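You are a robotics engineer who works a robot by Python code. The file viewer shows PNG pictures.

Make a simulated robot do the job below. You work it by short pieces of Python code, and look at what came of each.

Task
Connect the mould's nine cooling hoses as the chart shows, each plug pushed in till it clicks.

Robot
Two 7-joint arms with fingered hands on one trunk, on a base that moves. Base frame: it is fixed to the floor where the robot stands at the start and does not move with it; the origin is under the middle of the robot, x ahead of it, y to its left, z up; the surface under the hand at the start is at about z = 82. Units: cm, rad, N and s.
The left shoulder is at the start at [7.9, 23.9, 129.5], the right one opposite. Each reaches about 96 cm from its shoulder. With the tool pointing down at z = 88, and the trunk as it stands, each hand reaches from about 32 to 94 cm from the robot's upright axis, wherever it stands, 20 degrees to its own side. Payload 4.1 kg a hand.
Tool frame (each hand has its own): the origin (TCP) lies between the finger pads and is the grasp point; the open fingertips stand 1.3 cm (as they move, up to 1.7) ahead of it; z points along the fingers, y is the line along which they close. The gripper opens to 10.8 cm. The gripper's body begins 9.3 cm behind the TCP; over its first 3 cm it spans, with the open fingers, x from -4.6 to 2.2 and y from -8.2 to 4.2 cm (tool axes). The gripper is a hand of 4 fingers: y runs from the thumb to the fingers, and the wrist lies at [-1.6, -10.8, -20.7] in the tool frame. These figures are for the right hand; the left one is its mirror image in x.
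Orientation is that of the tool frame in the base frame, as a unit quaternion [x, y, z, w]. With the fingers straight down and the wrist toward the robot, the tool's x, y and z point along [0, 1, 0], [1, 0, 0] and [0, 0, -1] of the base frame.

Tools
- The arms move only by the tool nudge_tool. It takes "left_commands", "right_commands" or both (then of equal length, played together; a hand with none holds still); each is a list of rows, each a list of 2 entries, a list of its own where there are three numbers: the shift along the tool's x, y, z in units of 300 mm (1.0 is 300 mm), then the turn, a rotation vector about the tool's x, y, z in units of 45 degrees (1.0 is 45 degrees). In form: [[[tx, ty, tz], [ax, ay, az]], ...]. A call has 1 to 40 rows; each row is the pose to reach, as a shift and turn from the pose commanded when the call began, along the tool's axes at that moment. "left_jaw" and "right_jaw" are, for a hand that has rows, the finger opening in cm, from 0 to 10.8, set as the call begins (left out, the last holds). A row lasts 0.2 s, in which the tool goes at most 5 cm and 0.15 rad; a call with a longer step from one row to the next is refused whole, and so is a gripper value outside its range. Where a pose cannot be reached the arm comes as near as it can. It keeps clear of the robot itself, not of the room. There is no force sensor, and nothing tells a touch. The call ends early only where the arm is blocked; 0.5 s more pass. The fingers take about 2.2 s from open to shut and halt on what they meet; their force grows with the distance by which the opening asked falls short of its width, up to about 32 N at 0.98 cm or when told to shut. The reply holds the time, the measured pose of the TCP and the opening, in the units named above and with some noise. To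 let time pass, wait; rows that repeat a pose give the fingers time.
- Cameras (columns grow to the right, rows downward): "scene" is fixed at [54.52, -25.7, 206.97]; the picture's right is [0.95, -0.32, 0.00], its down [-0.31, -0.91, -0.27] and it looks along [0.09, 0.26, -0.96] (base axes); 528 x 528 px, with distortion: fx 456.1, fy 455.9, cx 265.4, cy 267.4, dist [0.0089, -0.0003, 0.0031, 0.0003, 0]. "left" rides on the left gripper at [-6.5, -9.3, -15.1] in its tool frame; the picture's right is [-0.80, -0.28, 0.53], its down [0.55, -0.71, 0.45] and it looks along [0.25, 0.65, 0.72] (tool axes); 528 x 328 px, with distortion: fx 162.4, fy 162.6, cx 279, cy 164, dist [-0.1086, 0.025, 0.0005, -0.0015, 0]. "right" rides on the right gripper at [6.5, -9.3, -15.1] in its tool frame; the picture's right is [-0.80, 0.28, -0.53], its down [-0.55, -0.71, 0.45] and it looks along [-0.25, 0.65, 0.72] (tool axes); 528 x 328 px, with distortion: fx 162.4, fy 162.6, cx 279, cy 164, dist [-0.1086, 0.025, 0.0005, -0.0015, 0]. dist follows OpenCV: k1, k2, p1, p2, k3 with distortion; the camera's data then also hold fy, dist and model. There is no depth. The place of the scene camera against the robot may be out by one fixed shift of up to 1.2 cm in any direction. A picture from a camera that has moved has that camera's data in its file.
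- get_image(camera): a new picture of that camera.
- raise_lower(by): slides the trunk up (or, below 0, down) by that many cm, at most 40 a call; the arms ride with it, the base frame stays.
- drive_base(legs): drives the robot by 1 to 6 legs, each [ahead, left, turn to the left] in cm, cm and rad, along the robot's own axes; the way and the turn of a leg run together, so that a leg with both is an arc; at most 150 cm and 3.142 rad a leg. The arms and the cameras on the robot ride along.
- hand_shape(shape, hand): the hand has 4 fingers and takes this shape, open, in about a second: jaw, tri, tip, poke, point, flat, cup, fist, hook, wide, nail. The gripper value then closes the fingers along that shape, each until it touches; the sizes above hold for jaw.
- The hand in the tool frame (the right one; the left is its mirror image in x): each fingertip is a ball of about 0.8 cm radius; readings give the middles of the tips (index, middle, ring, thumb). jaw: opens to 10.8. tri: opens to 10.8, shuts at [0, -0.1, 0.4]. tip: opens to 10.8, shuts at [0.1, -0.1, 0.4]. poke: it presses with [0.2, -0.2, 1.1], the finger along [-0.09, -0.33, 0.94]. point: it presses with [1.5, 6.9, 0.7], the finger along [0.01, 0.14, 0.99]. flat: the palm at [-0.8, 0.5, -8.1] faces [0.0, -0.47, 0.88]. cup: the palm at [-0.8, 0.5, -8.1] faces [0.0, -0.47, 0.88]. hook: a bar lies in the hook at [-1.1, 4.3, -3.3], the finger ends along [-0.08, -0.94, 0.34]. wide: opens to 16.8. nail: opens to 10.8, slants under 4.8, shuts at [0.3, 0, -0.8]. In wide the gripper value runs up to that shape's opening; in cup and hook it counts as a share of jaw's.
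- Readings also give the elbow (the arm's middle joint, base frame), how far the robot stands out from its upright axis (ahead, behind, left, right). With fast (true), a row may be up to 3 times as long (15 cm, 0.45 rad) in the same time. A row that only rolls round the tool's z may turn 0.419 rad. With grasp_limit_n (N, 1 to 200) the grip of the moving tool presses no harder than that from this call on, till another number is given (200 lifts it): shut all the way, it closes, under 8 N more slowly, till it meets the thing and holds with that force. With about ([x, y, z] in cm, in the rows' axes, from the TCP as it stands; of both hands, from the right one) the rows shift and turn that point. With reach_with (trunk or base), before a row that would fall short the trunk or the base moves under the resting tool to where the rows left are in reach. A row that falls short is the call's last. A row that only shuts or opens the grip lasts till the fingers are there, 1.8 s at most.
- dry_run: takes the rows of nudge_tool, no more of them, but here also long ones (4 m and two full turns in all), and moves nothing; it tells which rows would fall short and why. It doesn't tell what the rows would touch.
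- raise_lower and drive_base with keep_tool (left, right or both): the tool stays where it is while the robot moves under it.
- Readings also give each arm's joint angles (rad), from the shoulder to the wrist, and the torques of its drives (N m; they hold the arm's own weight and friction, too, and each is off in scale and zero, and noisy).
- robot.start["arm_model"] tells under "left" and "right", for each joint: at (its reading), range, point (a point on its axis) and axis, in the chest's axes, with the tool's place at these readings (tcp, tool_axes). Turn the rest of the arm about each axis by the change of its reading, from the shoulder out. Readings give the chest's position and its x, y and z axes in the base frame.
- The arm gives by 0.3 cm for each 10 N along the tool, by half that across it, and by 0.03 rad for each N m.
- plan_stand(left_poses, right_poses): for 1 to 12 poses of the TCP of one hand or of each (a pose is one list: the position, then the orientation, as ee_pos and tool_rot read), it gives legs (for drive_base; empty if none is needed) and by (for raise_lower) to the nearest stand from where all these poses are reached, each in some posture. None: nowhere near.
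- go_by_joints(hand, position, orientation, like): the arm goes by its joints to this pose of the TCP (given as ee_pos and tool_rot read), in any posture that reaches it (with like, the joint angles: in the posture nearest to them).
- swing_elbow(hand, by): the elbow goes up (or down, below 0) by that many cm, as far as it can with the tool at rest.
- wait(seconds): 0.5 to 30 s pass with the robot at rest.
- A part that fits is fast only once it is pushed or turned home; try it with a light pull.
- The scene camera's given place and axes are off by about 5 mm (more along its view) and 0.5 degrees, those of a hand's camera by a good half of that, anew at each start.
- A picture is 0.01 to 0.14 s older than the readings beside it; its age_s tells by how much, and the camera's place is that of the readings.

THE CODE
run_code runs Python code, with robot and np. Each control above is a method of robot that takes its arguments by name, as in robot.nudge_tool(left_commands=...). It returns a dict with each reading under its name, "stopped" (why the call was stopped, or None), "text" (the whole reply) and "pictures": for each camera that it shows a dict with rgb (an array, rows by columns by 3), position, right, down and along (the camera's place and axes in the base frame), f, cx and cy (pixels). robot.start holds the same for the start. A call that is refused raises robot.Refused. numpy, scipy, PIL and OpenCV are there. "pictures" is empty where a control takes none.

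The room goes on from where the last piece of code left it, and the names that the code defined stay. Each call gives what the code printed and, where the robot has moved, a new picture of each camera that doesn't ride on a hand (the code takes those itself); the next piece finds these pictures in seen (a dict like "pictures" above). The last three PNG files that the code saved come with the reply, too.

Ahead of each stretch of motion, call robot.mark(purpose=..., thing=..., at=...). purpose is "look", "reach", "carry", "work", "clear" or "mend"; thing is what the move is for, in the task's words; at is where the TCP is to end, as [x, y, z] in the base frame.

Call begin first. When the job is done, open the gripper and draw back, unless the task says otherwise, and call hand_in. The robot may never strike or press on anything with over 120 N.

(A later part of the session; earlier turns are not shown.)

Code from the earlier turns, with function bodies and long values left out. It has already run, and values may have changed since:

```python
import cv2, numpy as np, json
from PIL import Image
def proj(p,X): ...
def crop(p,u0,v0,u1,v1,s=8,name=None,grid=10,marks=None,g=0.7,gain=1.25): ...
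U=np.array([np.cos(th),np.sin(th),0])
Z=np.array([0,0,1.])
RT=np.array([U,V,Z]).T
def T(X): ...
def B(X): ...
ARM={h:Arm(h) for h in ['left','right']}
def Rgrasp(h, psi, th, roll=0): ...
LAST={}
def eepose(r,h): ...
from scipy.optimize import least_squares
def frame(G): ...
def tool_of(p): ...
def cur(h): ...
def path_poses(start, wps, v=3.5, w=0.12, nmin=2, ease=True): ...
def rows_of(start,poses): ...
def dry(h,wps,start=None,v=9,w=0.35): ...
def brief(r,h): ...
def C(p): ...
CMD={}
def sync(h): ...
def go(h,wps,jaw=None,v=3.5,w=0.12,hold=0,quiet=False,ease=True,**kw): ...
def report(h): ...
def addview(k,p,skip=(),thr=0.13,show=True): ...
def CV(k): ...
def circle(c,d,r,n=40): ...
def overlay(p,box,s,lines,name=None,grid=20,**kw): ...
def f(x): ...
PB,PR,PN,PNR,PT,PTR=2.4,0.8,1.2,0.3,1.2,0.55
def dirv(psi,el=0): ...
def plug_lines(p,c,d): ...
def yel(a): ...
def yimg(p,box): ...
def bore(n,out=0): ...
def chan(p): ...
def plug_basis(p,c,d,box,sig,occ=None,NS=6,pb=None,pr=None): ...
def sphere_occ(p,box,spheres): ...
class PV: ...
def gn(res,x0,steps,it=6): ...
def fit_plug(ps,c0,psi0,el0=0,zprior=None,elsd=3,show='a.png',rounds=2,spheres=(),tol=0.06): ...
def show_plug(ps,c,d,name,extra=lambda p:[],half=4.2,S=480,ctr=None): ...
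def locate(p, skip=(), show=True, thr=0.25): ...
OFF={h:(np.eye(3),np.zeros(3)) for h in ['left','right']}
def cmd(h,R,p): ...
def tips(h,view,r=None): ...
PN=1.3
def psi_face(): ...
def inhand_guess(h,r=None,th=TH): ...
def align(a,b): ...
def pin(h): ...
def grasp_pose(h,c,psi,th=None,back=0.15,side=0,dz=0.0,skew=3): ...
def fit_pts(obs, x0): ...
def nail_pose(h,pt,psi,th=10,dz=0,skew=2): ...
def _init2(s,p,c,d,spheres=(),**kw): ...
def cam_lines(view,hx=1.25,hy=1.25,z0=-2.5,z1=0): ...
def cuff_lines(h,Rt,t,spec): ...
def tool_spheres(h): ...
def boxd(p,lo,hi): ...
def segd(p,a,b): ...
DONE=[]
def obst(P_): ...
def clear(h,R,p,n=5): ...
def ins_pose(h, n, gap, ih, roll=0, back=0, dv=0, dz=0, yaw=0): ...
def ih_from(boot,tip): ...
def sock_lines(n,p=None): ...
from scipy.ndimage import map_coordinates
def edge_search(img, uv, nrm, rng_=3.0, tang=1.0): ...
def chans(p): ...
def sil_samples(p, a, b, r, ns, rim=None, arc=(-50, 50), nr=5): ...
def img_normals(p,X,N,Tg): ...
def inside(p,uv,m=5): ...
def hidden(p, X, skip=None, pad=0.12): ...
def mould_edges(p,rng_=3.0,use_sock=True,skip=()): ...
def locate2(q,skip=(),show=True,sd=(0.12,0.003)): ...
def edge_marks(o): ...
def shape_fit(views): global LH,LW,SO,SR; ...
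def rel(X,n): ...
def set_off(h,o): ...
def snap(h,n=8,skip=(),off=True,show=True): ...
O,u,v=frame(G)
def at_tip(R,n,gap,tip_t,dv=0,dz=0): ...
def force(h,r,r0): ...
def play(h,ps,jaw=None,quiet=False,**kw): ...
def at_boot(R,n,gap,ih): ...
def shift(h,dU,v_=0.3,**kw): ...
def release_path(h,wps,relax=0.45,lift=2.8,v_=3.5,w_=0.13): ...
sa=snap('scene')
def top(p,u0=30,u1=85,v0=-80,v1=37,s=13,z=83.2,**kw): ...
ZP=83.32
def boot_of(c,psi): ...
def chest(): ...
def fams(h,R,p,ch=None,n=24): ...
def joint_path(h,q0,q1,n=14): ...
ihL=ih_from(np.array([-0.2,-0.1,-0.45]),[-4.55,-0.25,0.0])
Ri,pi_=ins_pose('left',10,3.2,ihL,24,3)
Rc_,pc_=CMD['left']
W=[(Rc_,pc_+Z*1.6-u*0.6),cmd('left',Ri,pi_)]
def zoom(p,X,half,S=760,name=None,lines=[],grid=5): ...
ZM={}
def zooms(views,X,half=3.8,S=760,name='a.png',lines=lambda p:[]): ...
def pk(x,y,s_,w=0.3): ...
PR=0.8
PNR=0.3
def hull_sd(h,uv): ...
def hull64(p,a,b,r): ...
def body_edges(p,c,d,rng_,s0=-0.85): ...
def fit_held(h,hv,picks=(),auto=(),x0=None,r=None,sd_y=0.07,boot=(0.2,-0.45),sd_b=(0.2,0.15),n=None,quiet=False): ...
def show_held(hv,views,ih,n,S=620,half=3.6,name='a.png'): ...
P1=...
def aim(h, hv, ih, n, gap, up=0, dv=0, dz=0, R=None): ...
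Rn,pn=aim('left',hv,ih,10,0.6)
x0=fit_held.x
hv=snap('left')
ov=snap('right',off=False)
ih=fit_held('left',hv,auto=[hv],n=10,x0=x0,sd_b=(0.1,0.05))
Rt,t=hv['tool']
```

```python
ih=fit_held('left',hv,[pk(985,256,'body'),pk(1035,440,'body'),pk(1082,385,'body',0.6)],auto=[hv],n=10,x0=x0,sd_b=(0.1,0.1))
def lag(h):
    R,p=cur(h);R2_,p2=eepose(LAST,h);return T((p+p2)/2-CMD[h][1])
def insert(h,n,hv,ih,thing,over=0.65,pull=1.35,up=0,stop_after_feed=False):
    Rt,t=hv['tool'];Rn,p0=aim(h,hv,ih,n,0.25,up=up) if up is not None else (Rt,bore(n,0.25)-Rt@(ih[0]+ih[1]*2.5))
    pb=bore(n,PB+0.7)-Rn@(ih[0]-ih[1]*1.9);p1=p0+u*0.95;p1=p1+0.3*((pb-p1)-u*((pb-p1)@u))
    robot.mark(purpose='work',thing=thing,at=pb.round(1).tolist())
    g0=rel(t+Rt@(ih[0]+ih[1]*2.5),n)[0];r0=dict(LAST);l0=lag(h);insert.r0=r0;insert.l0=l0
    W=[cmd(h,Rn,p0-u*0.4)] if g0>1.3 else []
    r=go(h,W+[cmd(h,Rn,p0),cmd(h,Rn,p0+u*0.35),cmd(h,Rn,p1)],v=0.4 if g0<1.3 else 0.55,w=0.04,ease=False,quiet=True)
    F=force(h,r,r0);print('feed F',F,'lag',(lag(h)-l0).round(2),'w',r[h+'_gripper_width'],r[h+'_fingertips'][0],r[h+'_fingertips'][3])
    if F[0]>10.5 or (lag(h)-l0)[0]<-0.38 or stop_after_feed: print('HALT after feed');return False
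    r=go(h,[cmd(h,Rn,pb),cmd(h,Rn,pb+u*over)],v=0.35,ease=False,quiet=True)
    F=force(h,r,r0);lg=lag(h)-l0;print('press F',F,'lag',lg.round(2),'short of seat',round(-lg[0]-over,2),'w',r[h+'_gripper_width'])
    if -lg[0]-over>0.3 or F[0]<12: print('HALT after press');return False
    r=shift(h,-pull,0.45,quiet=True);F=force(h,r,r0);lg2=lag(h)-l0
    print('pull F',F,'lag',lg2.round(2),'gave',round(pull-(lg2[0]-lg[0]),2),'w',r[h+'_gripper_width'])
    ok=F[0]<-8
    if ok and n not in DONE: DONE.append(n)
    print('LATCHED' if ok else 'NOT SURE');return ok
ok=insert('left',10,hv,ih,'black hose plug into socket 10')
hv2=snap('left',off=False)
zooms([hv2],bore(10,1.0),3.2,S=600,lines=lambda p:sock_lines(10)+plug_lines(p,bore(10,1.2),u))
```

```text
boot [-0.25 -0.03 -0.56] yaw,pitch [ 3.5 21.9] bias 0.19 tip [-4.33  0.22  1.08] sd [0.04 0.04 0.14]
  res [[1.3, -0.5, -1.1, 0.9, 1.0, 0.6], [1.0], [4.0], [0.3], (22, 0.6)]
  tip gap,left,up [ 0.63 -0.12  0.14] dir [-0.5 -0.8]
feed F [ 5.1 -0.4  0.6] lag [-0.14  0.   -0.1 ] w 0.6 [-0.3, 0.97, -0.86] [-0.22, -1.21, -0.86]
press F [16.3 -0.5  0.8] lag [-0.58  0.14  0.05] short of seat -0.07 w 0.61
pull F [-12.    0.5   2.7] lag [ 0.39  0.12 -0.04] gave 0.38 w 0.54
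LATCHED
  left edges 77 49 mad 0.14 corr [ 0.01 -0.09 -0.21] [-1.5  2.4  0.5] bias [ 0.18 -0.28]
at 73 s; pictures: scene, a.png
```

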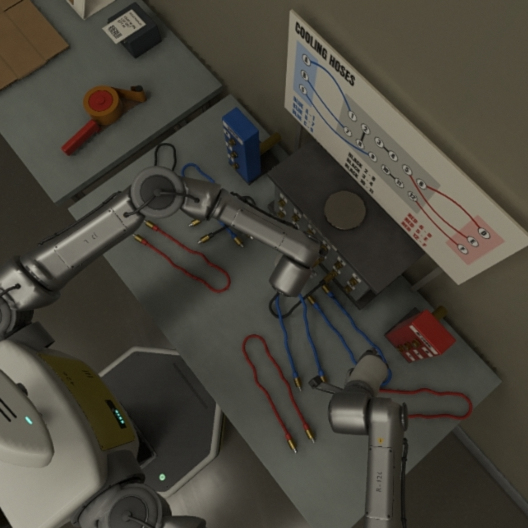

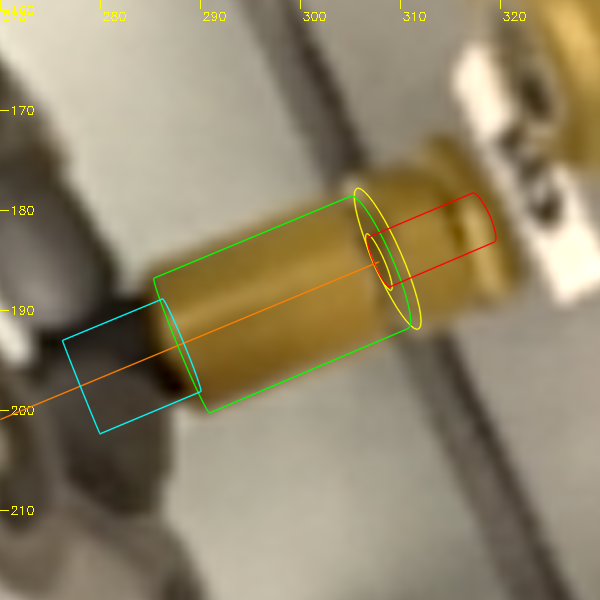

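```python
def arm_spheres(h,q,ch=None):
    ch=ch or chest();x,Rx,pts,axs=ARM[h].fk(np.array(q));P_=pts@ch[1].T+ch[0];A_=axs@ch[1].T;sg=1 if h=='left' else -1
    S=[('w6',P_[5]+A_[5]*sg*k,4.3) for k in (-1,2,5,7.5)]
    a=P_[5]+A_[5]*sg*7;b=P_[4]
    S+=[('fore',a+(b-a)*k,4.0) for k in (.25,.5,.75)]+[('fore',b,4.8),('elbow',P_[3],7.0),('upper',(P_[3]+P_[2])/2,6.0)]
    return S
def all_spheres(h,R,p,q): return [(n,p+R@c,r_) for n,c,r_ in tool_spheres(h)]+arm_spheres(h,q)
def check(h,poses,q0=None,every=2,other=True,verbose=False,center=0.15):
    ch=chest();q=np.array(LAST[h+'_joint angles'] if q0 is None else q0);oh='left' if h=='right' else 'right'
    OS=all_spheres(oh,*CMD[oh],LAST[oh+'_joint angles']) if other else []
    worst={};mm=9;emax=0
    for i,(R_,p_) in enumerate(poses):
        q,e=ARM[h].ik(ch[1].T@(p_-ch[0]),ch[1].T@R_,q,it=24,center=center*0.2);mm=min(mm,ARM[h].margin(q));emax=max(emax,e)
        if i%every and i<len(poses)-1: continue
        for nm,c,r_ in all_spheres(h,R_,p_,q):
            D=obst(c);k=min(D,key=D.get);dd=D[k]-r_
            for n2,c2,r2 in OS:
                d2=np.linalg.norm(c-c2)-r_-r2
                if d2<dd: dd,k=d2,'other '+n2
            if (nm,k) not in worst or dd<worst[nm,k][0]: worst[nm,k]=(round(float(dd),1),i)
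        if verbose: print(i,T(p_).round(0),q.round(2),round(e,3))
    print('rows',len(poses),'margin',round(mm,2),'ik err',round(emax,3),'q end',q.round(2).tolist());print('  ',sorted([(a[0],k,a[1]) for k,a in worst.items()])[:7])
    return q
def dry_rows(h,ps):
    if len(ps)>40: ps=[ps[i] for i in np.linspace(0,len(ps)-1,40).round().astype(int)]
    print('  dry:',robot.dry_run(**{h+'_commands':rows_of(CMD[h],ps)})['text'].split('\n')[0])
def plug_on_table(views,c0,psi0,z=ZP,sdz=0.06,show='a.png',picks=(),sd_el=2.5):
    # edge fit of a plug lying on the table
    x=np.r_[T(c0)[:2],z,psi0,0,0]
    for rng_ in (3.0,2.0,1.5):
        c,d=B(x[:3]),dirv(x[3],x[4]);AE=[]
        for p in views:
            E=[body_edges(p,c,d,rng_ if p['cam']!='scene' else min(rng_,2.0)),body_edges(p,c,-d,rng_ if p['cam']!='scene' else min(rng_,2.0))]
            AE.append((p,np.concatenate(E)))
        def res(y):
            c,d=B(y[:3]),dirv(y[3],y[4]);R=[[(y[2]-z)/sdz,y[4]/sd_el,y[5]/0.3,(y[3]-psi0)/10]]
            R+=[(hull_sd(hull64(p,c-d*PB/2,c+d*PB/2,PR),E)-y[5])/0.5 for p,E in AE if len(E)]
            R+=[(proj(p,c+d*s_)-uv)/w for p,s_,uv,w in picks]
            return np.concatenate(R)
        s=least_squares(res,x,x_scale=[.1,.1,.1,2,2,.2],loss='cauchy',f_scale=1.5);x=s.x
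    print('plug',x.round(2),[len(E) for p,E in AE])
    if show: show_plug(views,B(x[:3]),dirv(x[3],x[4]),show,S=400)
    return B(x[:3]),x[3],x[4]
k2a,ps_,el_=plug_on_table([sa,CV('L4'),CV('R2')],B([57.1,7.0,ZP]),172)
bt=boot_of(k2a,ps_)
for th_ in (10,18):
    Rg,pg=nail_pose('left',bt,ps_,th_,skew=2)
    ps=release_path('left',[(Rgrasp('left',20,10,-15),B([62,-18,99])),(Rgrasp('left',100,5),B([53,-2,100])),(Rg,pg-Rg[:,2]*9-U*1),(Rg,pg-Rg[:,2]*4)],w_=0.14)
    qe=check('left',ps+[(Rg,pg)]);dry_rows('left',ps+[(Rg,pg)])
```

```text
plug [ 5.7400e+01  6.6700e+00  8.3420e+01  1.6727e+02 -6.5800e+00  4.0000e-02] [44, 44, 42]
rows 31 margin 0.35 ik err 0.0 q end [1.28, 1.09, -1.84, 1.27, -0.56, 1.11, 1.38]
   [(0.9, ('thumbIP', 'table'), 30), (1.3, ('dip', 'table'), 30), (1.5, ('mid', 'table'), 30), (1.6, ('dip', 'p10'), 0), (1.6, ('ring', 'table'), 30), (1.7, ('thumbIP', 'p11'), 2), (2.6, ('mid', 'p10'), 2)]
  dry: every row is in reach
rows 31 margin 0.35 ik err 0.0 q end [1.29, 1.01, -1.87, 1.14, -0.52, 1.26, 1.43]
   [(0.8, ('thumbIP', 'table'), 30), (1.1, ('ring', 'table'), 30), (1.3, ('dip', 'table'), 30), (1.3, ('mid', 'table'), 30), (1.5, ('wrist', 'supply'), 28), (1.6, ('dip', 'p10'), 0), (1.7, ('thumbIP', 'p11'), 2)]
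  dry: every row is in reach
at 73 s; pictures: scene, a.png
```

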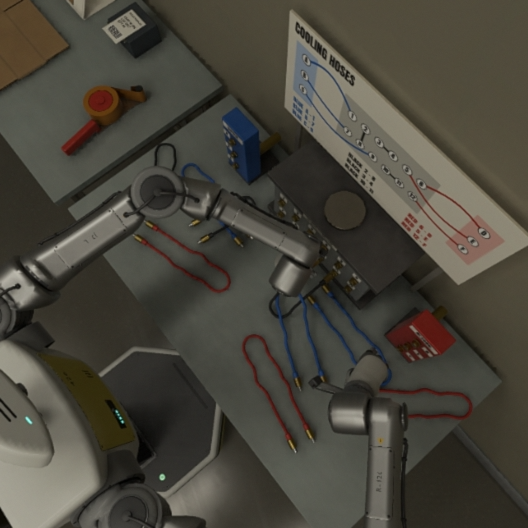

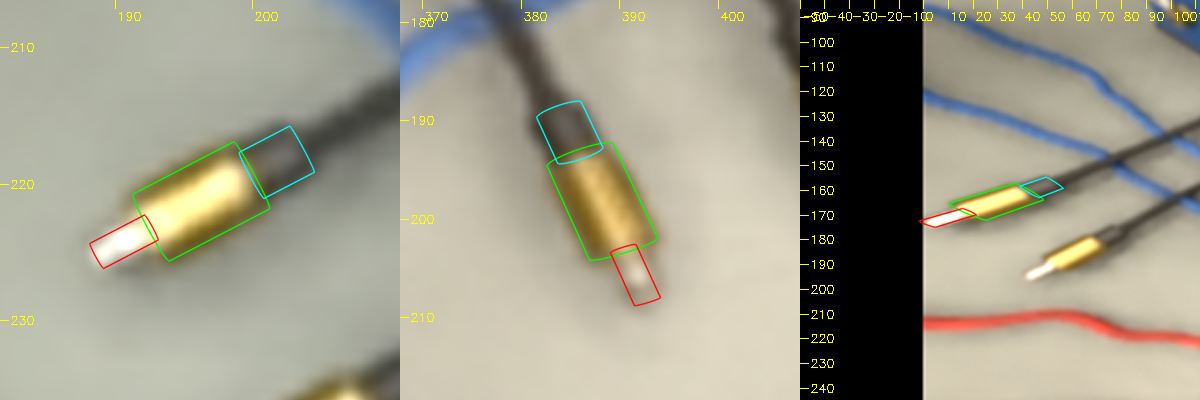

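```python
Rg,pg=nail_pose('left',bt,ps_,12,skew=2,dz=0.15)
ps=release_path('left',[(Rgrasp('left',20,10,-15),B([62,-18,99])),(Rgrasp('left',100,5),B([53,-2,100])),cmd('left',Rg,pg-Rg[:,2]*9-U*1),cmd('left',Rg,pg-Rg[:,2]*4)],w_=0.135)
robot.mark(purpose='clear',thing='black hose plug in socket 10',at=ps[6][1].round(1).tolist())
r=play('left',ps[:8],jaw=2.6,quiet=True)
robot.mark(purpose='reach',thing='plug of the black hose for socket 8',at=pg.round(1).tolist())
r=play('left',ps[8:])
hv=snap('left');ov=snap('right',off=False);sa=snap('scene')
tp=tips('left',hv)
show_plug([hv],k2a,dirv(ps_,el_),'a.png',S=600,half=6,ctr=bt+Z*1.5,extra=lambda p:[(circle(c,c-p['position'],0.7),(255,0,255)) for c in tp])
top(sa,name='b.png',gain=1.5)
crop(ov,30,20,290,300,s=4,name='c.png',grid=20,gain=1.6)
```

```text
left t 80.9 T [59.74  6.13 86.54] err [-0.05  0.12 -0.08] [-0.13 -0.03 -0.15] [ 2.  2. -1.] w 2.74 tips [-0.2, 2.1, -0.78] [-0.01, -2.27, -0.96] 
  q [1.36, 1.09, -1.88, 1.28, -0.53, 1.17, 1.44] tau [22.83, 10.73, 7.71, -1.47, 1.35, 0.36, 0.12] chest z 118.66
  left edges 64 0 mad 0.06 corr [-0.22 -0.1  -0.2 ] [-2.  -1.2  2.6] bias [0.18 0.  ]
  off [0.12 0.1  0.19] [ 3.4 -1.3 -1.4]
  right edges 61 0 mad 0.1 corr [-0.05 -0.05 -0.02] [0.8 1.5 3.3] bias [0.38 0.  ]
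at 81 s; pictures: scene, a.png, b.png, c.png
```

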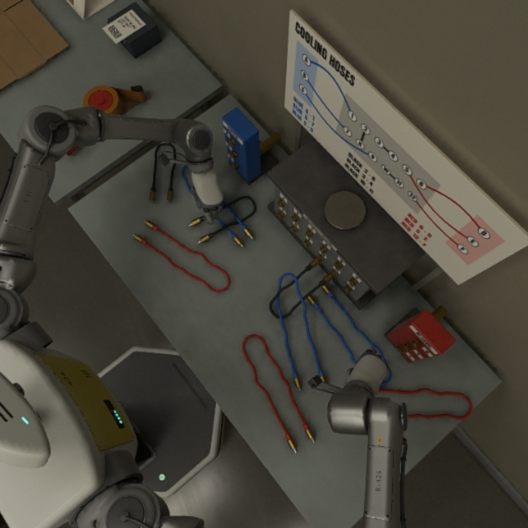

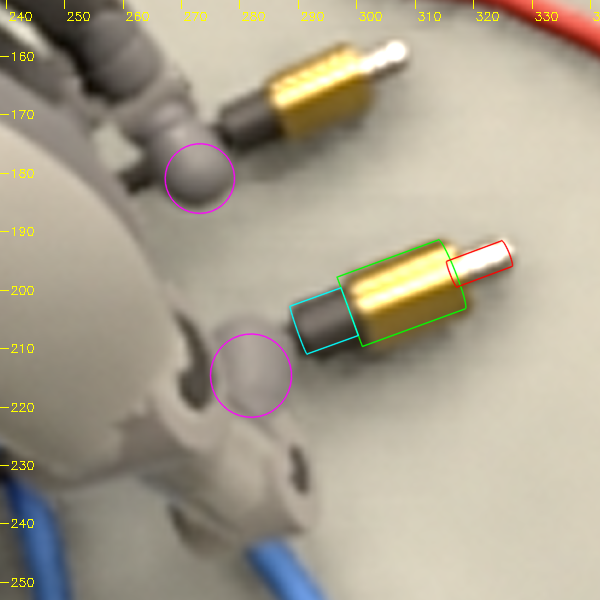

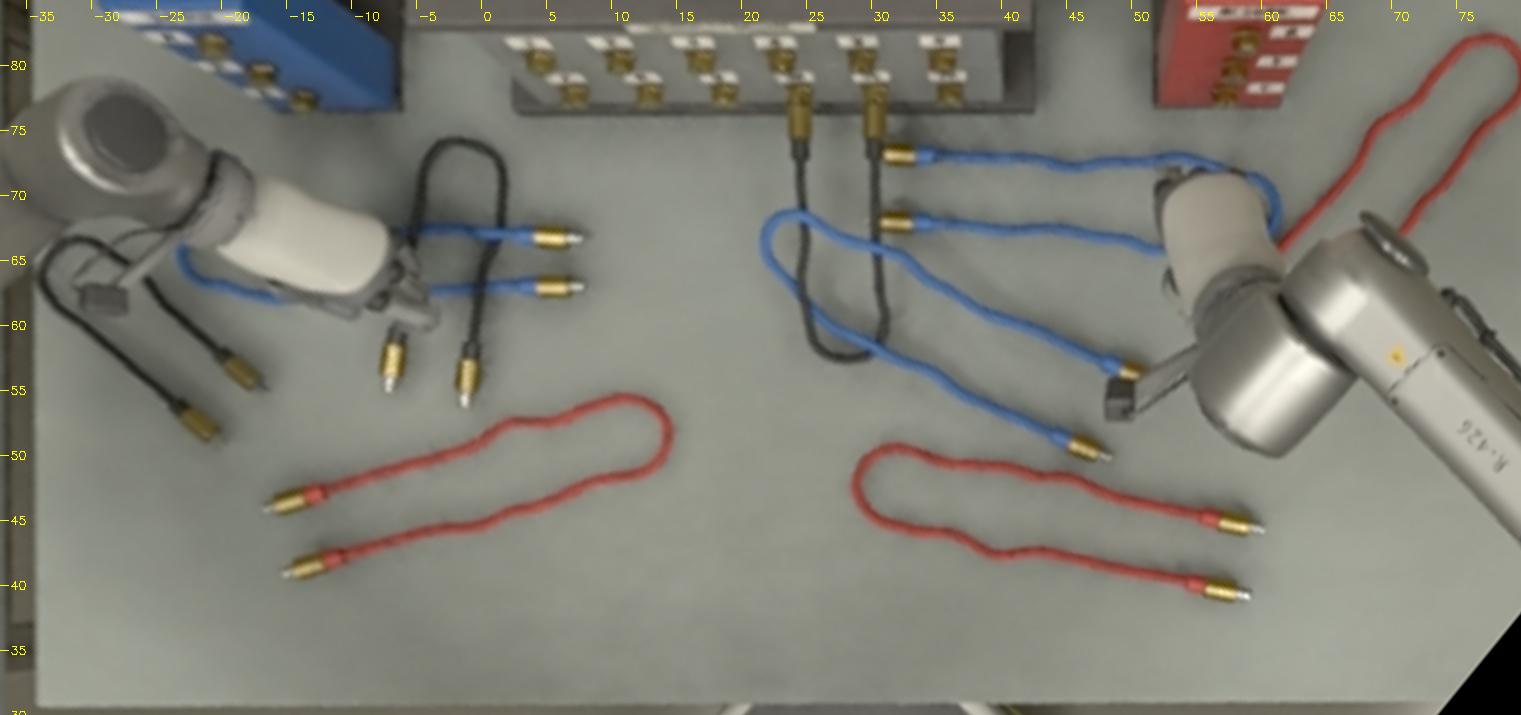

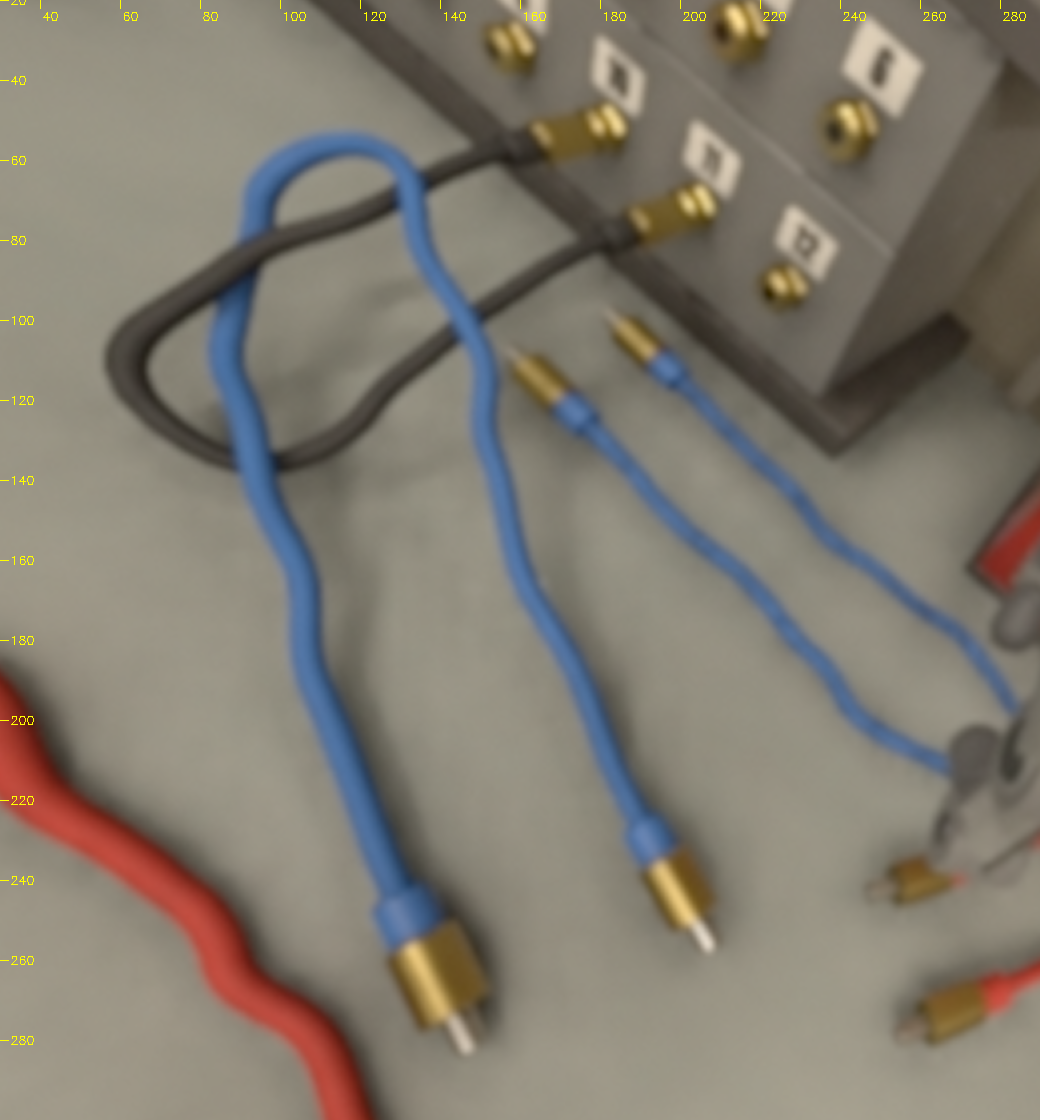

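```python
def pick(h,c,psi,el,th,thing,dz=0.0,skew=2,jaw=None,side=0,limit=12,name='a.png',back=1.95):
    bt=c-dirv(psi,el)*back;Rg,pg=nail_pose(h,bt,psi,th,skew=skew,dz=dz);pg=pg+Rg[:,1]*side
    robot.mark(purpose='reach',thing=thing,at=pg.round(1).tolist());r0=dict(LAST)
    r=go(h,[cmd(h,Rg,pg-Rg[:,2]*2.2),cmd(h,Rg,pg)],v=1.2,jaw=jaw,quiet=True);print('down F',force(h,r,r0),r[h+'_fingertips'][0],r[h+'_fingertips'][3])
    a=snap(h,n=6,off=False,show=False);print('true-aim',T(a['tool'][1]-pg).round(2));tp=tips(h,a)
    Rc_,pc_=CMD[h]
    r=play(h,[(Rc_,pc_-Rc_[:,1]*side)],jaw=0,grasp_limit_n=limit,quiet=True);print('shut w',r[h+'_gripper_width'],r[h+'_fingertips'][0],r[h+'_fingertips'][3])
    b=snap(h,n=6,off=False,show=False);box=(255,160,325,230) if h=='left' else (233,160,303,230)
    Image.fromarray(np.hstack([overlay(a,box,6,plug_lines(a,c,dirv(psi,el))+[(circle(x,x-a['position'],0.7),(255,0,255)) for x in tp],gain=2.2,g=0.8),crop(b,*box,s=6,gain=2.2,g=0.8)])).save(name)
    return b
k2a,ps_,el_=plug_on_table([hv,sa],k2a,ps_,z=83.42,show=None,sd_el=5)
hv=pick('left',k2a,ps_,el_,12,'plug of the black hose for socket 8',dz=0.15)
```

```text
plug [ 57.34   6.75  83.35 168.73  -5.63   0.24] [42, 44]
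down F [-0.2 -0.2 -1. ] [-0.2, 2.1, -0.78] [-0.01, -2.27, -0.96]
true-aim [0.07 0.03 0.09]
shut w 0.87 [-0.21, 1.38, -0.73] [-0.15, -1.13, -0.94]
at 84 s; pictures: scene, a.png
```

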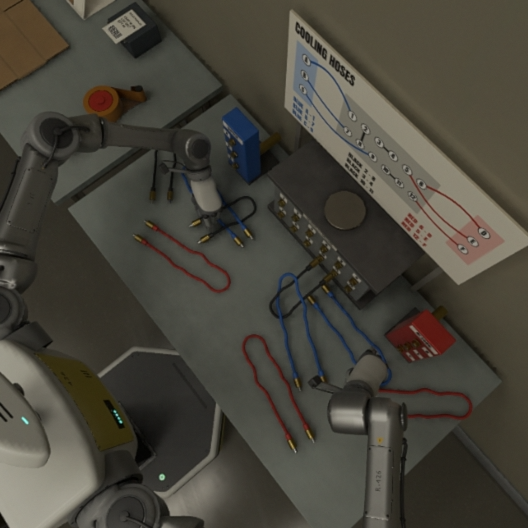

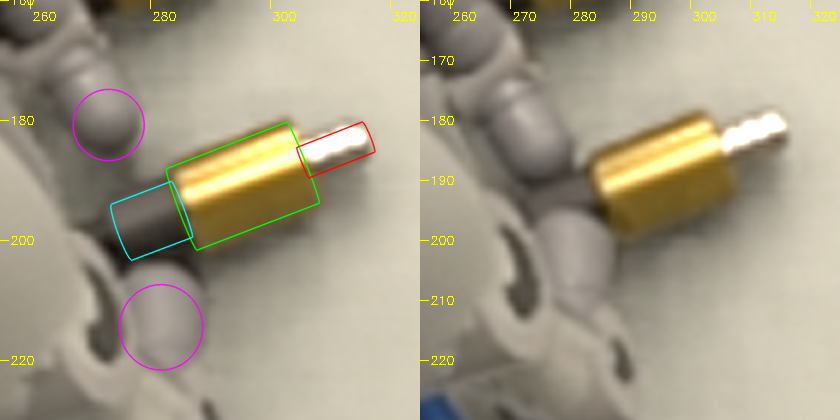

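```python
def tool_at(h,ih_boot,pt,psi,th,roll=0):
    R=Rgrasp(h,psi,th,roll);return R,B(pt)-R@ih_boot
bL=np.array([-0.2,0,-0.45]);bR=np.array([0.2,0,-0.45])
Rc_,pc_=CMD['left']
W=[(Rc_,pc_+Z*1.6),tool_at('left',bL,[58.5,2.5,89],152,12),tool_at('left',bL,[56,-1,93],115,12)]
ps=path_poses(CMD['left'],W,v=1.8,w=0.1)
W2=[tool_at('left',bL,[57,-3,96],70,14),tool_at('left',bL,[62,-11,93],15,18,-15),tool_at('left',bL,[68,-14.4,89.4],0,18,-20)]
qe=check('left',ps+path_poses(ps[-1],W2,v=2,w=0.1));dry_rows('left',ps+path_poses(ps[-1],W2,v=2,w=0.1))
robot.mark(purpose='carry',thing='black hose plug to socket 8',at=(bore(8,3.1)-Z*0.4).round(1).tolist())
r=play('left',ps,grasp_limit_n=30)
hv=snap('left');sa=snap('scene')
top(sa,u0=40,u1=82,v0=-40,v1=30,s=14,name='b.png',gain=1.5)
crop(hv,0,0,528,328,s=2.4,name='c.png',grid=50,gain=1.5)
```

```text
rows 37 margin 0.23 ik err 0.0 q end [1.7, 0.61, -1.85, 1.45, -1.66, 1.26, -0.21]
   [(1.0, ('w6', 'supply'), 8), (1.4, ('thumbIP', 'table'), 0), (1.9, ('dip', 'table'), 0), (2.0, ('mid', 'table'), 0), (2.1, ('ring', 'table'), 0), (3.1, ('wrist', 'supply'), 6), (3.2, ('w6', 'sA'), 4)]
  dry: every row is in reach
left t 87.7 T [56.02 -1.04 92.52] err [-0.03  0.07  0.03] [-0.02  0.03 -0.02] [ 3. -1.  2.] w 0.52 tips [-0.25, 1.2, -0.77] [-0.18, -1.04, -0.83] 
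  q [1.58, 0.88, -1.89, 1.34, -0.77, 1.57, 1.03] tau [24.08, 8.25, 7.84, -1.88, 1.53, 0.75, 0.09] chest z 118.34
  left no edges
  off [-0.03  0.07  0.03] [ 2.7 -0.6  2.4]
at 88 s; pictures: scene, b.png, c.png
```

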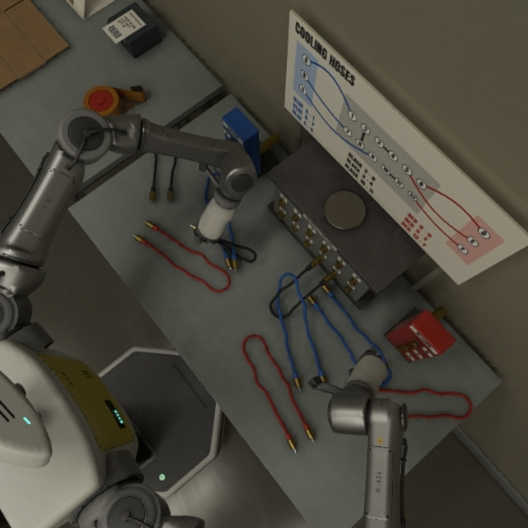

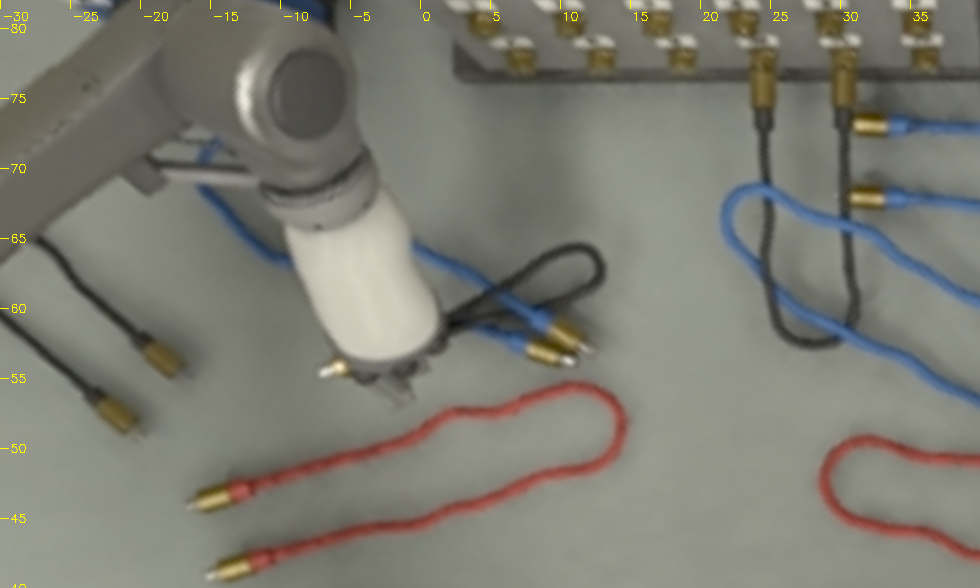

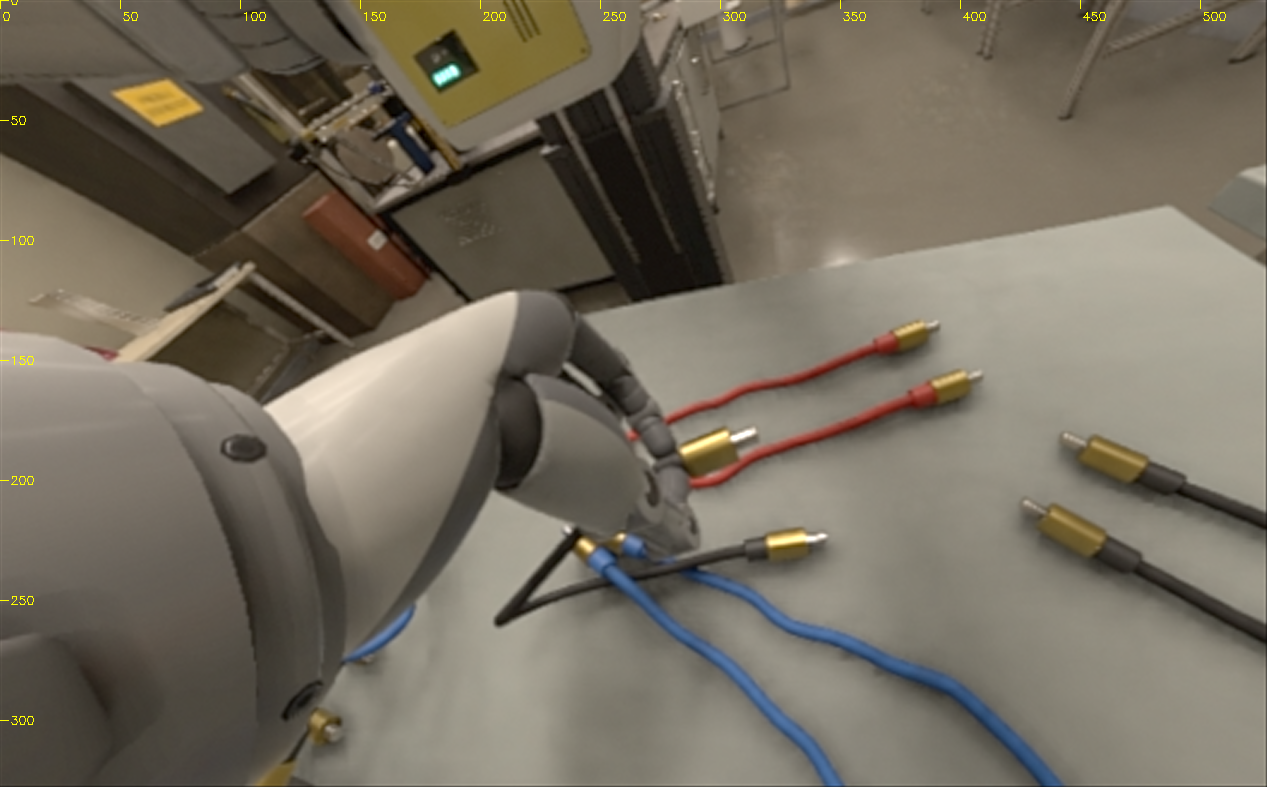

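```python
W=[tool_at('left',bL,[56,-7,98],65,12),tool_at('left',bL,[60,-14,96],15,15,-12)]
ps=path_poses(CMD['left'],W,v=1.8,w=0.11)
qe=check('left',ps);dry_rows('left',ps)
r=play('left',ps)
hv=snap('left');sa=snap('scene');ov=snap('right',off=False,show=False)
top(sa,u0=35,u1=82,v0=-40,v1=30,s=14,name='b.png',gain=1.5)
crop(hv,0,0,528,328,s=2.4,name='c.png',grid=50,gain=1.5)
crop(ov,0,0,240,200,s=4,name='a.png',grid=50,gain=1.5)
```

```text
rows 19 margin 0.24 ik err 0.0 q end [1.88, 0.6, -1.89, 1.6, -1.42, 1.49, 0.06]
   [(2.4, ('w6', 'supply'), 0), (4.8, ('w6', 'top'), 2), (6.6, ('wrist', 'top'), 0), (7.2, ('fore', 'supply'), 0), (10.9, ('thumbIP', 'table'), 0), (11.0, ('fore', 'top'), 4), (11.3, ('dip', 'table'), 0)]
  dry: every row is in reach
left t 92.0 T [ 60.05 -14.07  95.46] err [ 0.15  0.12 -0.11] [ 0.05 -0.03 -0.01] [-3.  4.  1.] w 0.52 tips [-0.25, 1.2, -0.77] [-0.18, -1.04, -0.83] 
  q [1.83, 0.61, -1.81, 1.61, -1.48, 1.55, 0.08] tau [23.93, 9.1, 7.88, -2.1, 0.68, 0.5, 0.12] chest z 118.41
  left edges 72 14 mad 0.06 corr [-0.06 -0.01 -0.26] [-0.6  4.4  2.7] bias [ 0.19 -0.1 ]
  off [ 0.21 -0.    0.12] [-4.5  1.3 -2.8]
at 92 s; pictures: scene, b.png, c.png, a.png
```

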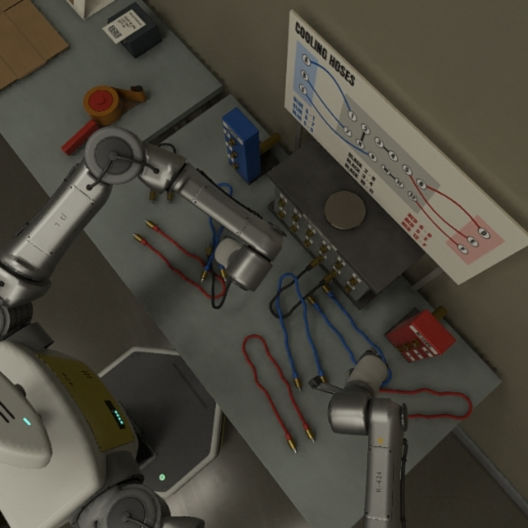

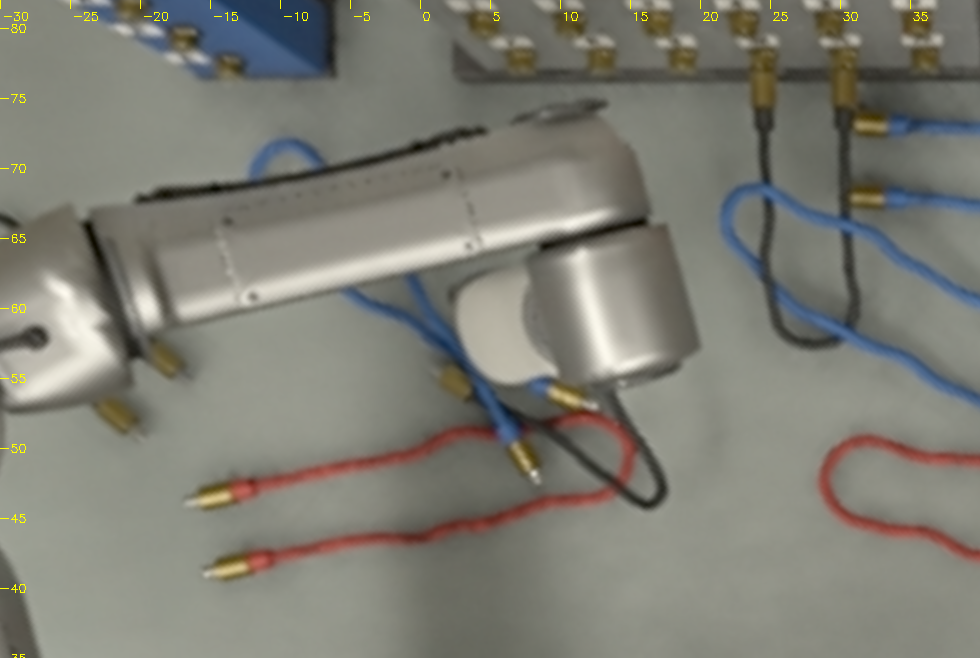

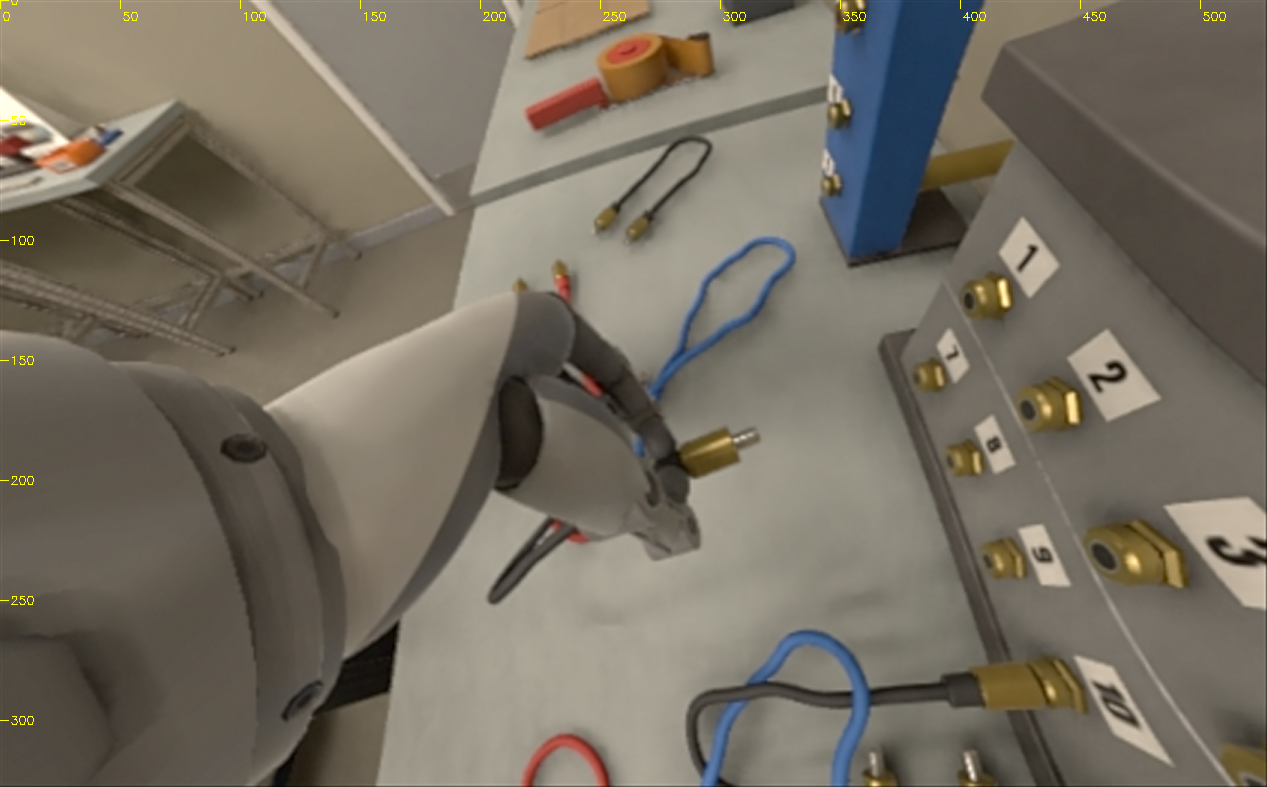

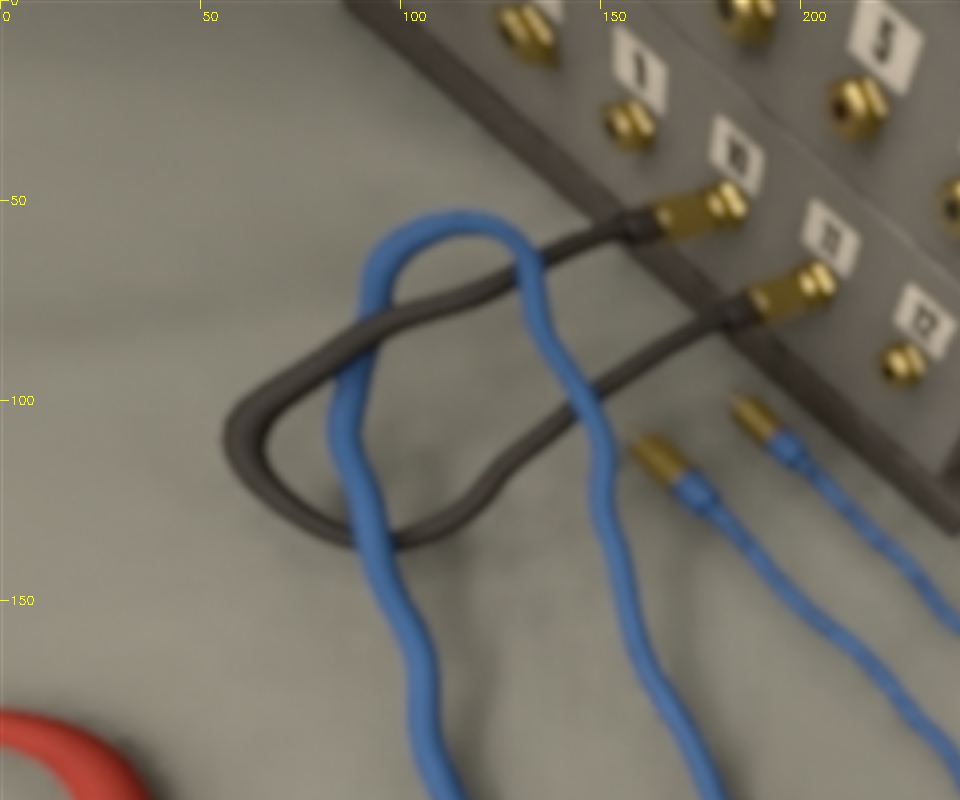

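```python
import inspect
def held1(h,hv,yaw0=0.0,ysd=2.0,n=None,pitch0=15,picks=(),auto=(),**kw):
    # start from a coarse search over the tilt in the hand's own picture
    Rt,t=hv['tool'];sx=1 if h=='right' else -1;a,b=np.array(LAST[h+'_fingertips'][0]),np.array(LAST[h+'_fingertips'][3]);ym=(a[1]+b[1])/2
    best=None;ch=chans(hv)['s']
    for pt in np.arange(-15,45,3.):
      for bx in (0.0,0.2,0.4):
        yw,pp=np.radians([yaw0,pt]);d=np.array([sx*np.cos(yw)*np.cos(pp),np.sin(yw)*np.cos(pp),np.sin(pp)]);b0=np.array([sx*bx,ym,-0.45])
        X,N,Tg=sil_samples(hv,t+Rt@(b0+d*1.5),t+Rt@(b0+d*2.8),PR,4,rim=(t+Rt@(b0+d*3.1),PR),arc=(-42,42),nr=4)
        uv,nr=img_normals(hv,X,N,Tg);f=lambda w:map_coordinates(ch,[w[:,1],w[:,0]],order=3,prefilter=False)
        sc=(f(uv-nr*1.5)-f(uv+nr*1.5)).sum()
        if best is None or sc>best[0]: best=(sc,np.r_[b0,yw,pp,0.1])
    YP[:]=[np.radians(yaw0),np.radians(ysd)]
    return fit_held(h,hv,picks,auto=[hv]+list(auto),x0=best[1],n=n,**kw)
YP=[0,0.1]
def fit_held(h,hv,picks=(),auto=(),x0=None,r=None,sd_y=0.08,boot=(0.2,-0.47),sd_b=(0.2,0.13),n=None,quiet=False):
    r=r or LAST;Rt,t=hv['tool'];sx=1 if h=='right' else -1
    a,b=np.array(r[h+'_fingertips'][0]),np.array(r[h+'_fingertips'][3]);ym=(a[1]+b[1])/2+0.05
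    def un(x):
        d=np.array([sx*np.cos(x[3])*np.cos(x[4]),np.sin(x[3])*np.cos(x[4]),np.sin(x[4])]);return x[:3]+d*1.9,d
    AE=[]
    def res(x,parts=False):
        c,d=un(x);c=t+Rt@c;d=Rt@d;R=[np.array([(x[1]-ym)/sd_y,(x[0]-sx*boot[0])/sd_b[0],(x[2]-boot[1])/sd_b[1],(x[3]-YP[0])/YP[1],(x[4]-0.25)/0.6,(x[5]-0.15)/0.25])]
        for p,s_,uv,w in picks:
            if s_ is None:
                a,b=proj(p,c-d*2),proj(p,c+d*2);nn=np.array([-(b-a)[1],(b-a)[0]]);R.append([(np.array(uv)-a)@nn/np.linalg.norm(nn)/w])
            elif s_=='body': R.append((hull_sd(hull64(p,c-d*PB/2,c+d*PB/2,PR),uv)-0.2)/w)
            elif s_=='nip': R.append(hull_sd(hull64(p,c,c+d*(PB/2+PN),PNR),uv)/w)
            elif s_=='boot': R.append(hull_sd(hull64(p,c-d*(PB/2+1.4),c,0.58),uv)/w)
            else: R.append((proj(p,c+d*s_)-uv)/w)
        for p,E in AE:
            if len(E): R.append((hull_sd(hull64(p,c-d*PB/2,c+d*PB/2,PR),E)-x[5])/0.4)
        return R if parts else np.concatenate(R)
    x=np.array([sx*boot[0],ym,boot[1],YP[0],0.2,0.1]) if x0 is None else np.array(x0)
    sc=[.1,.1,.1,.02,.02,.1]
    for k,rng_ in enumerate((2.5,1.5,1.5)):
        c,d=un(x);AE=[(p,body_edges(p,t+Rt@c,Rt@d,rng_)) for p in (auto if k else auto[:1])]
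        s=least_squares(res,x,x_scale=sc,loss='soft_l1',f_scale=2.0);x=s.x
    c,d=un(x);cov=np.linalg.inv(s.jac.T@s.jac)
    Jt=np.stack([(lambda a:a[0]+a[1]*2.5)(un(x+e*1e-4))-(c+d*2.5) for e in np.eye(6)],1)/1e-4
    sd=np.sqrt(np.diag(RT.T@Rt@Jt@cov@Jt.T@Rt.T@RT))
    if not quiet:
        print('boot',x[:3].round(2),'yaw,pitch',np.degrees(x[3:5]).round(1),'bias',x[5].round(2),'tip',(c+d*2.5).round(2),'sd',sd.round(2),'skew',round(float(np.degrees(np.arctan2(sx*(a[0]-b[0]),a[1]-b[1]))),1))
        print('  res',[np.round(a,1).tolist() if len(a)<7 else (len(a),round(float(np.sqrt(np.mean(np.square(a)))),1)) for a in res(x,True)])
        if n is not None: print('  tip gap,left,up',rel(t+Rt@(c+d*2.5),n).round(2),'dir',np.degrees([np.arcsin((Rt@d)@v),np.arcsin((Rt@d)[2])]).round(1))
    fit_held.x=x;fit_held.AE=AE
    return c,d
ih=held1('left',hv)
Ri,pi_=ins_pose('left',8,1.5,ih,20,0)
print(clear('left',*ins_pose('left',8,-1.6,ih,20,0)))
W=[cmd('left',Ri,pi_-u*2.5+Z*1.0),cmd('left',Ri,pi_)]
r=go('left',W,v=1.8,w=0.09)
hv=snap('left');ov=snap('right',off=False);sa=snap('scene')
ih=held1('left',hv,n=8);Rt,t=hv['tool']
zooms([hv,ov],bore(8,2.3),3.4,S=700,lines=lambda p:sock_lines(8)+(plug_lines(p,t+Rt@ih[0],Rt@ih[1]) if p is hv else []))
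top(sa,u0=40,u1=82,v0=-40,v1=30,s=12,name='b.png',gain=1.5)
```

```text
boot [-0.21  0.16 -0.51] yaw,pitch [ 0.1 20.9] bias 0.12 tip [-4.32  0.16  1.06] sd [0.07 0.08 0.29] skew 1.8
  res [[0.4, -0.0, -0.3, 0.0, 0.2, -0.1], (22, 0.7)]
[(2.61, 'pip', 's7'), (2.65, 'dip', 's7'), (2.84, 'thumbIP', 's9'), (3.14, 'thenar', 's2'), (3.33, 'mcp', 's1')]
left t 94.3 T [ 69.21 -14.86  88.82] err [ 0.04 -0.07 -0.  ] [ 0.11 -0.08 -0.04] [2. 4. 3.] w 0.49 tips [-0.25, 1.2, -0.77] [-0.18, -1.04, -0.83] 
  q [1.69, 0.59, -1.82, 1.44, -1.71, 1.29, -0.16] tau [25.07, 8.33, 7.73, -2.49, 0.2, 0.12, 0.12] chest z 118.41
  left edges 67 23 mad 0.09 corr [ 0.05 -0.16 -0.19] [-1.   3.9  1.7] bias [ 0.2  -0.22]
  off [ 0.19 -0.06  0.21] [-0.2  1.7 -0. ]
  right edges 60 0 mad 0.08 corr [-0.04 -0.07  0.04] [1.2 0.8 3.2] bias [0.39 0.  ]
boot [-0.23  0.13 -0.46] yaw,pitch [ 0.9 19. ] bias 0.1 tip [-4.39  0.2   0.97] sd [0.03 0.06 0.31] skew 1.8
  res [[0.0, -0.2, 0.1, 0.4, 0.1, -0.2], (22, 0.5)]
  tip gap,left,up [1.48 0.03 0.18] dir [1.5 1.4]
at 94 s; pictures: scene, a.png, b.png
```

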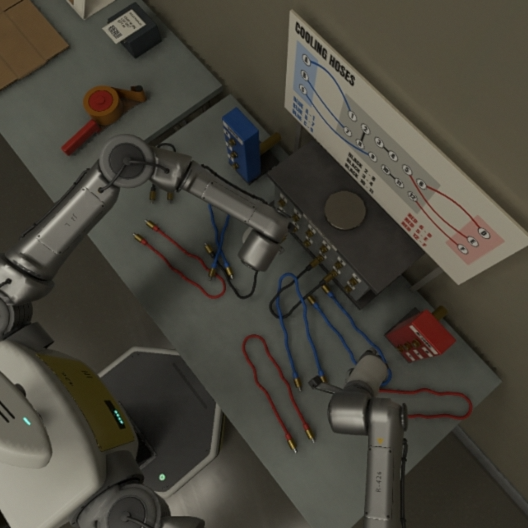

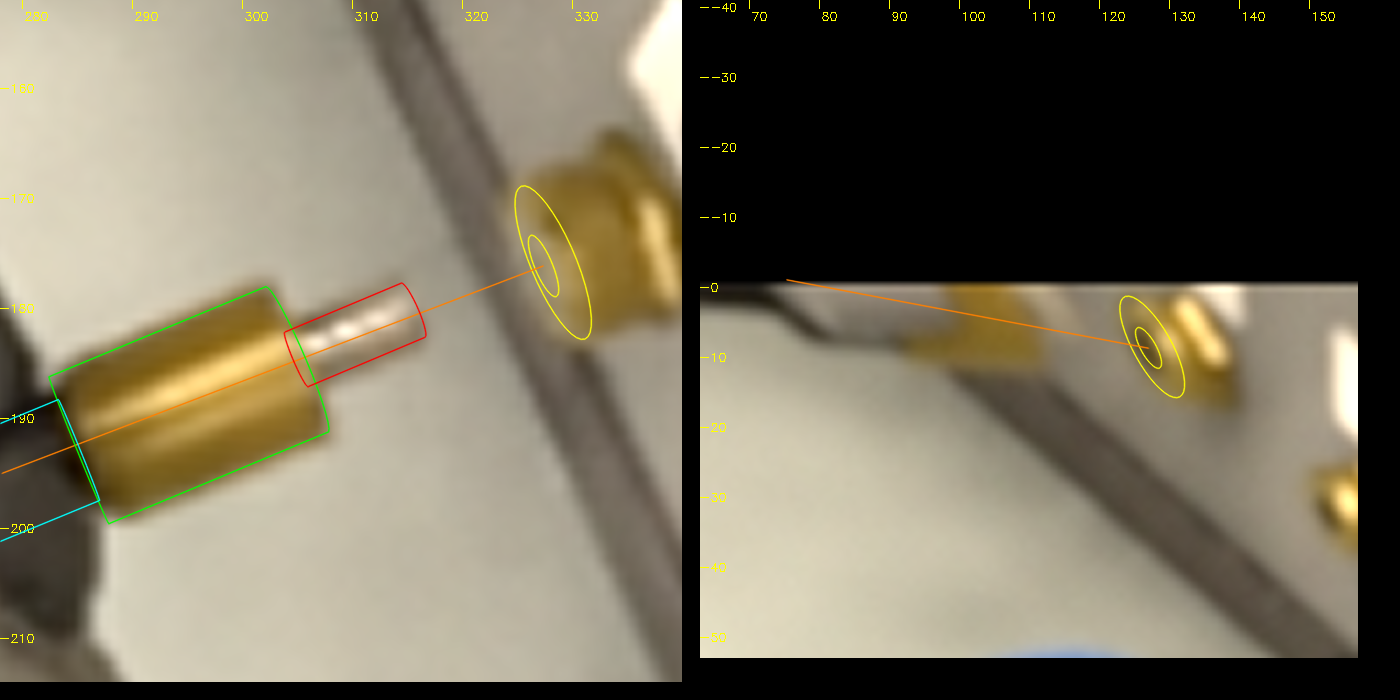

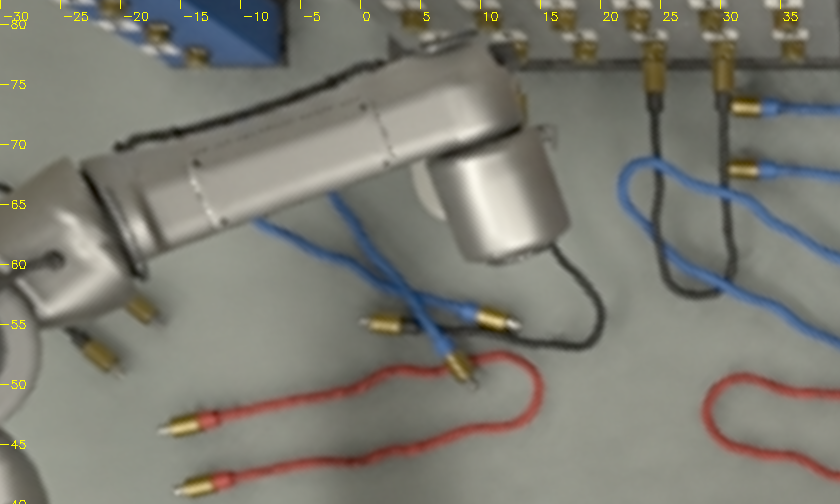

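```python
ih=held1('left',hv,n=8,ysd=4,picks=[pk(1010,373,'body'),pk(965,369,'body'),pk(925,361,'body',0.5)])
show_held(hv,[hv,ov],ih,8,S=500)
```

```text
boot [-0.22  0.13 -0.46] yaw,pitch [ 1.8 20.2] bias 0.12 tip [-4.35  0.26  1.06] sd [0.03 0.05 0.09] skew 1.8
  res [[-0.0, -0.1, 0.1, 0.5, 0.2, -0.1], [-0.3], [0.6], [-0.4], (22, 0.5)]
  tip gap,left,up [1.49 0.06 0.07] dir [1.9 0. ]
at 94 s; pictures: a.png
```

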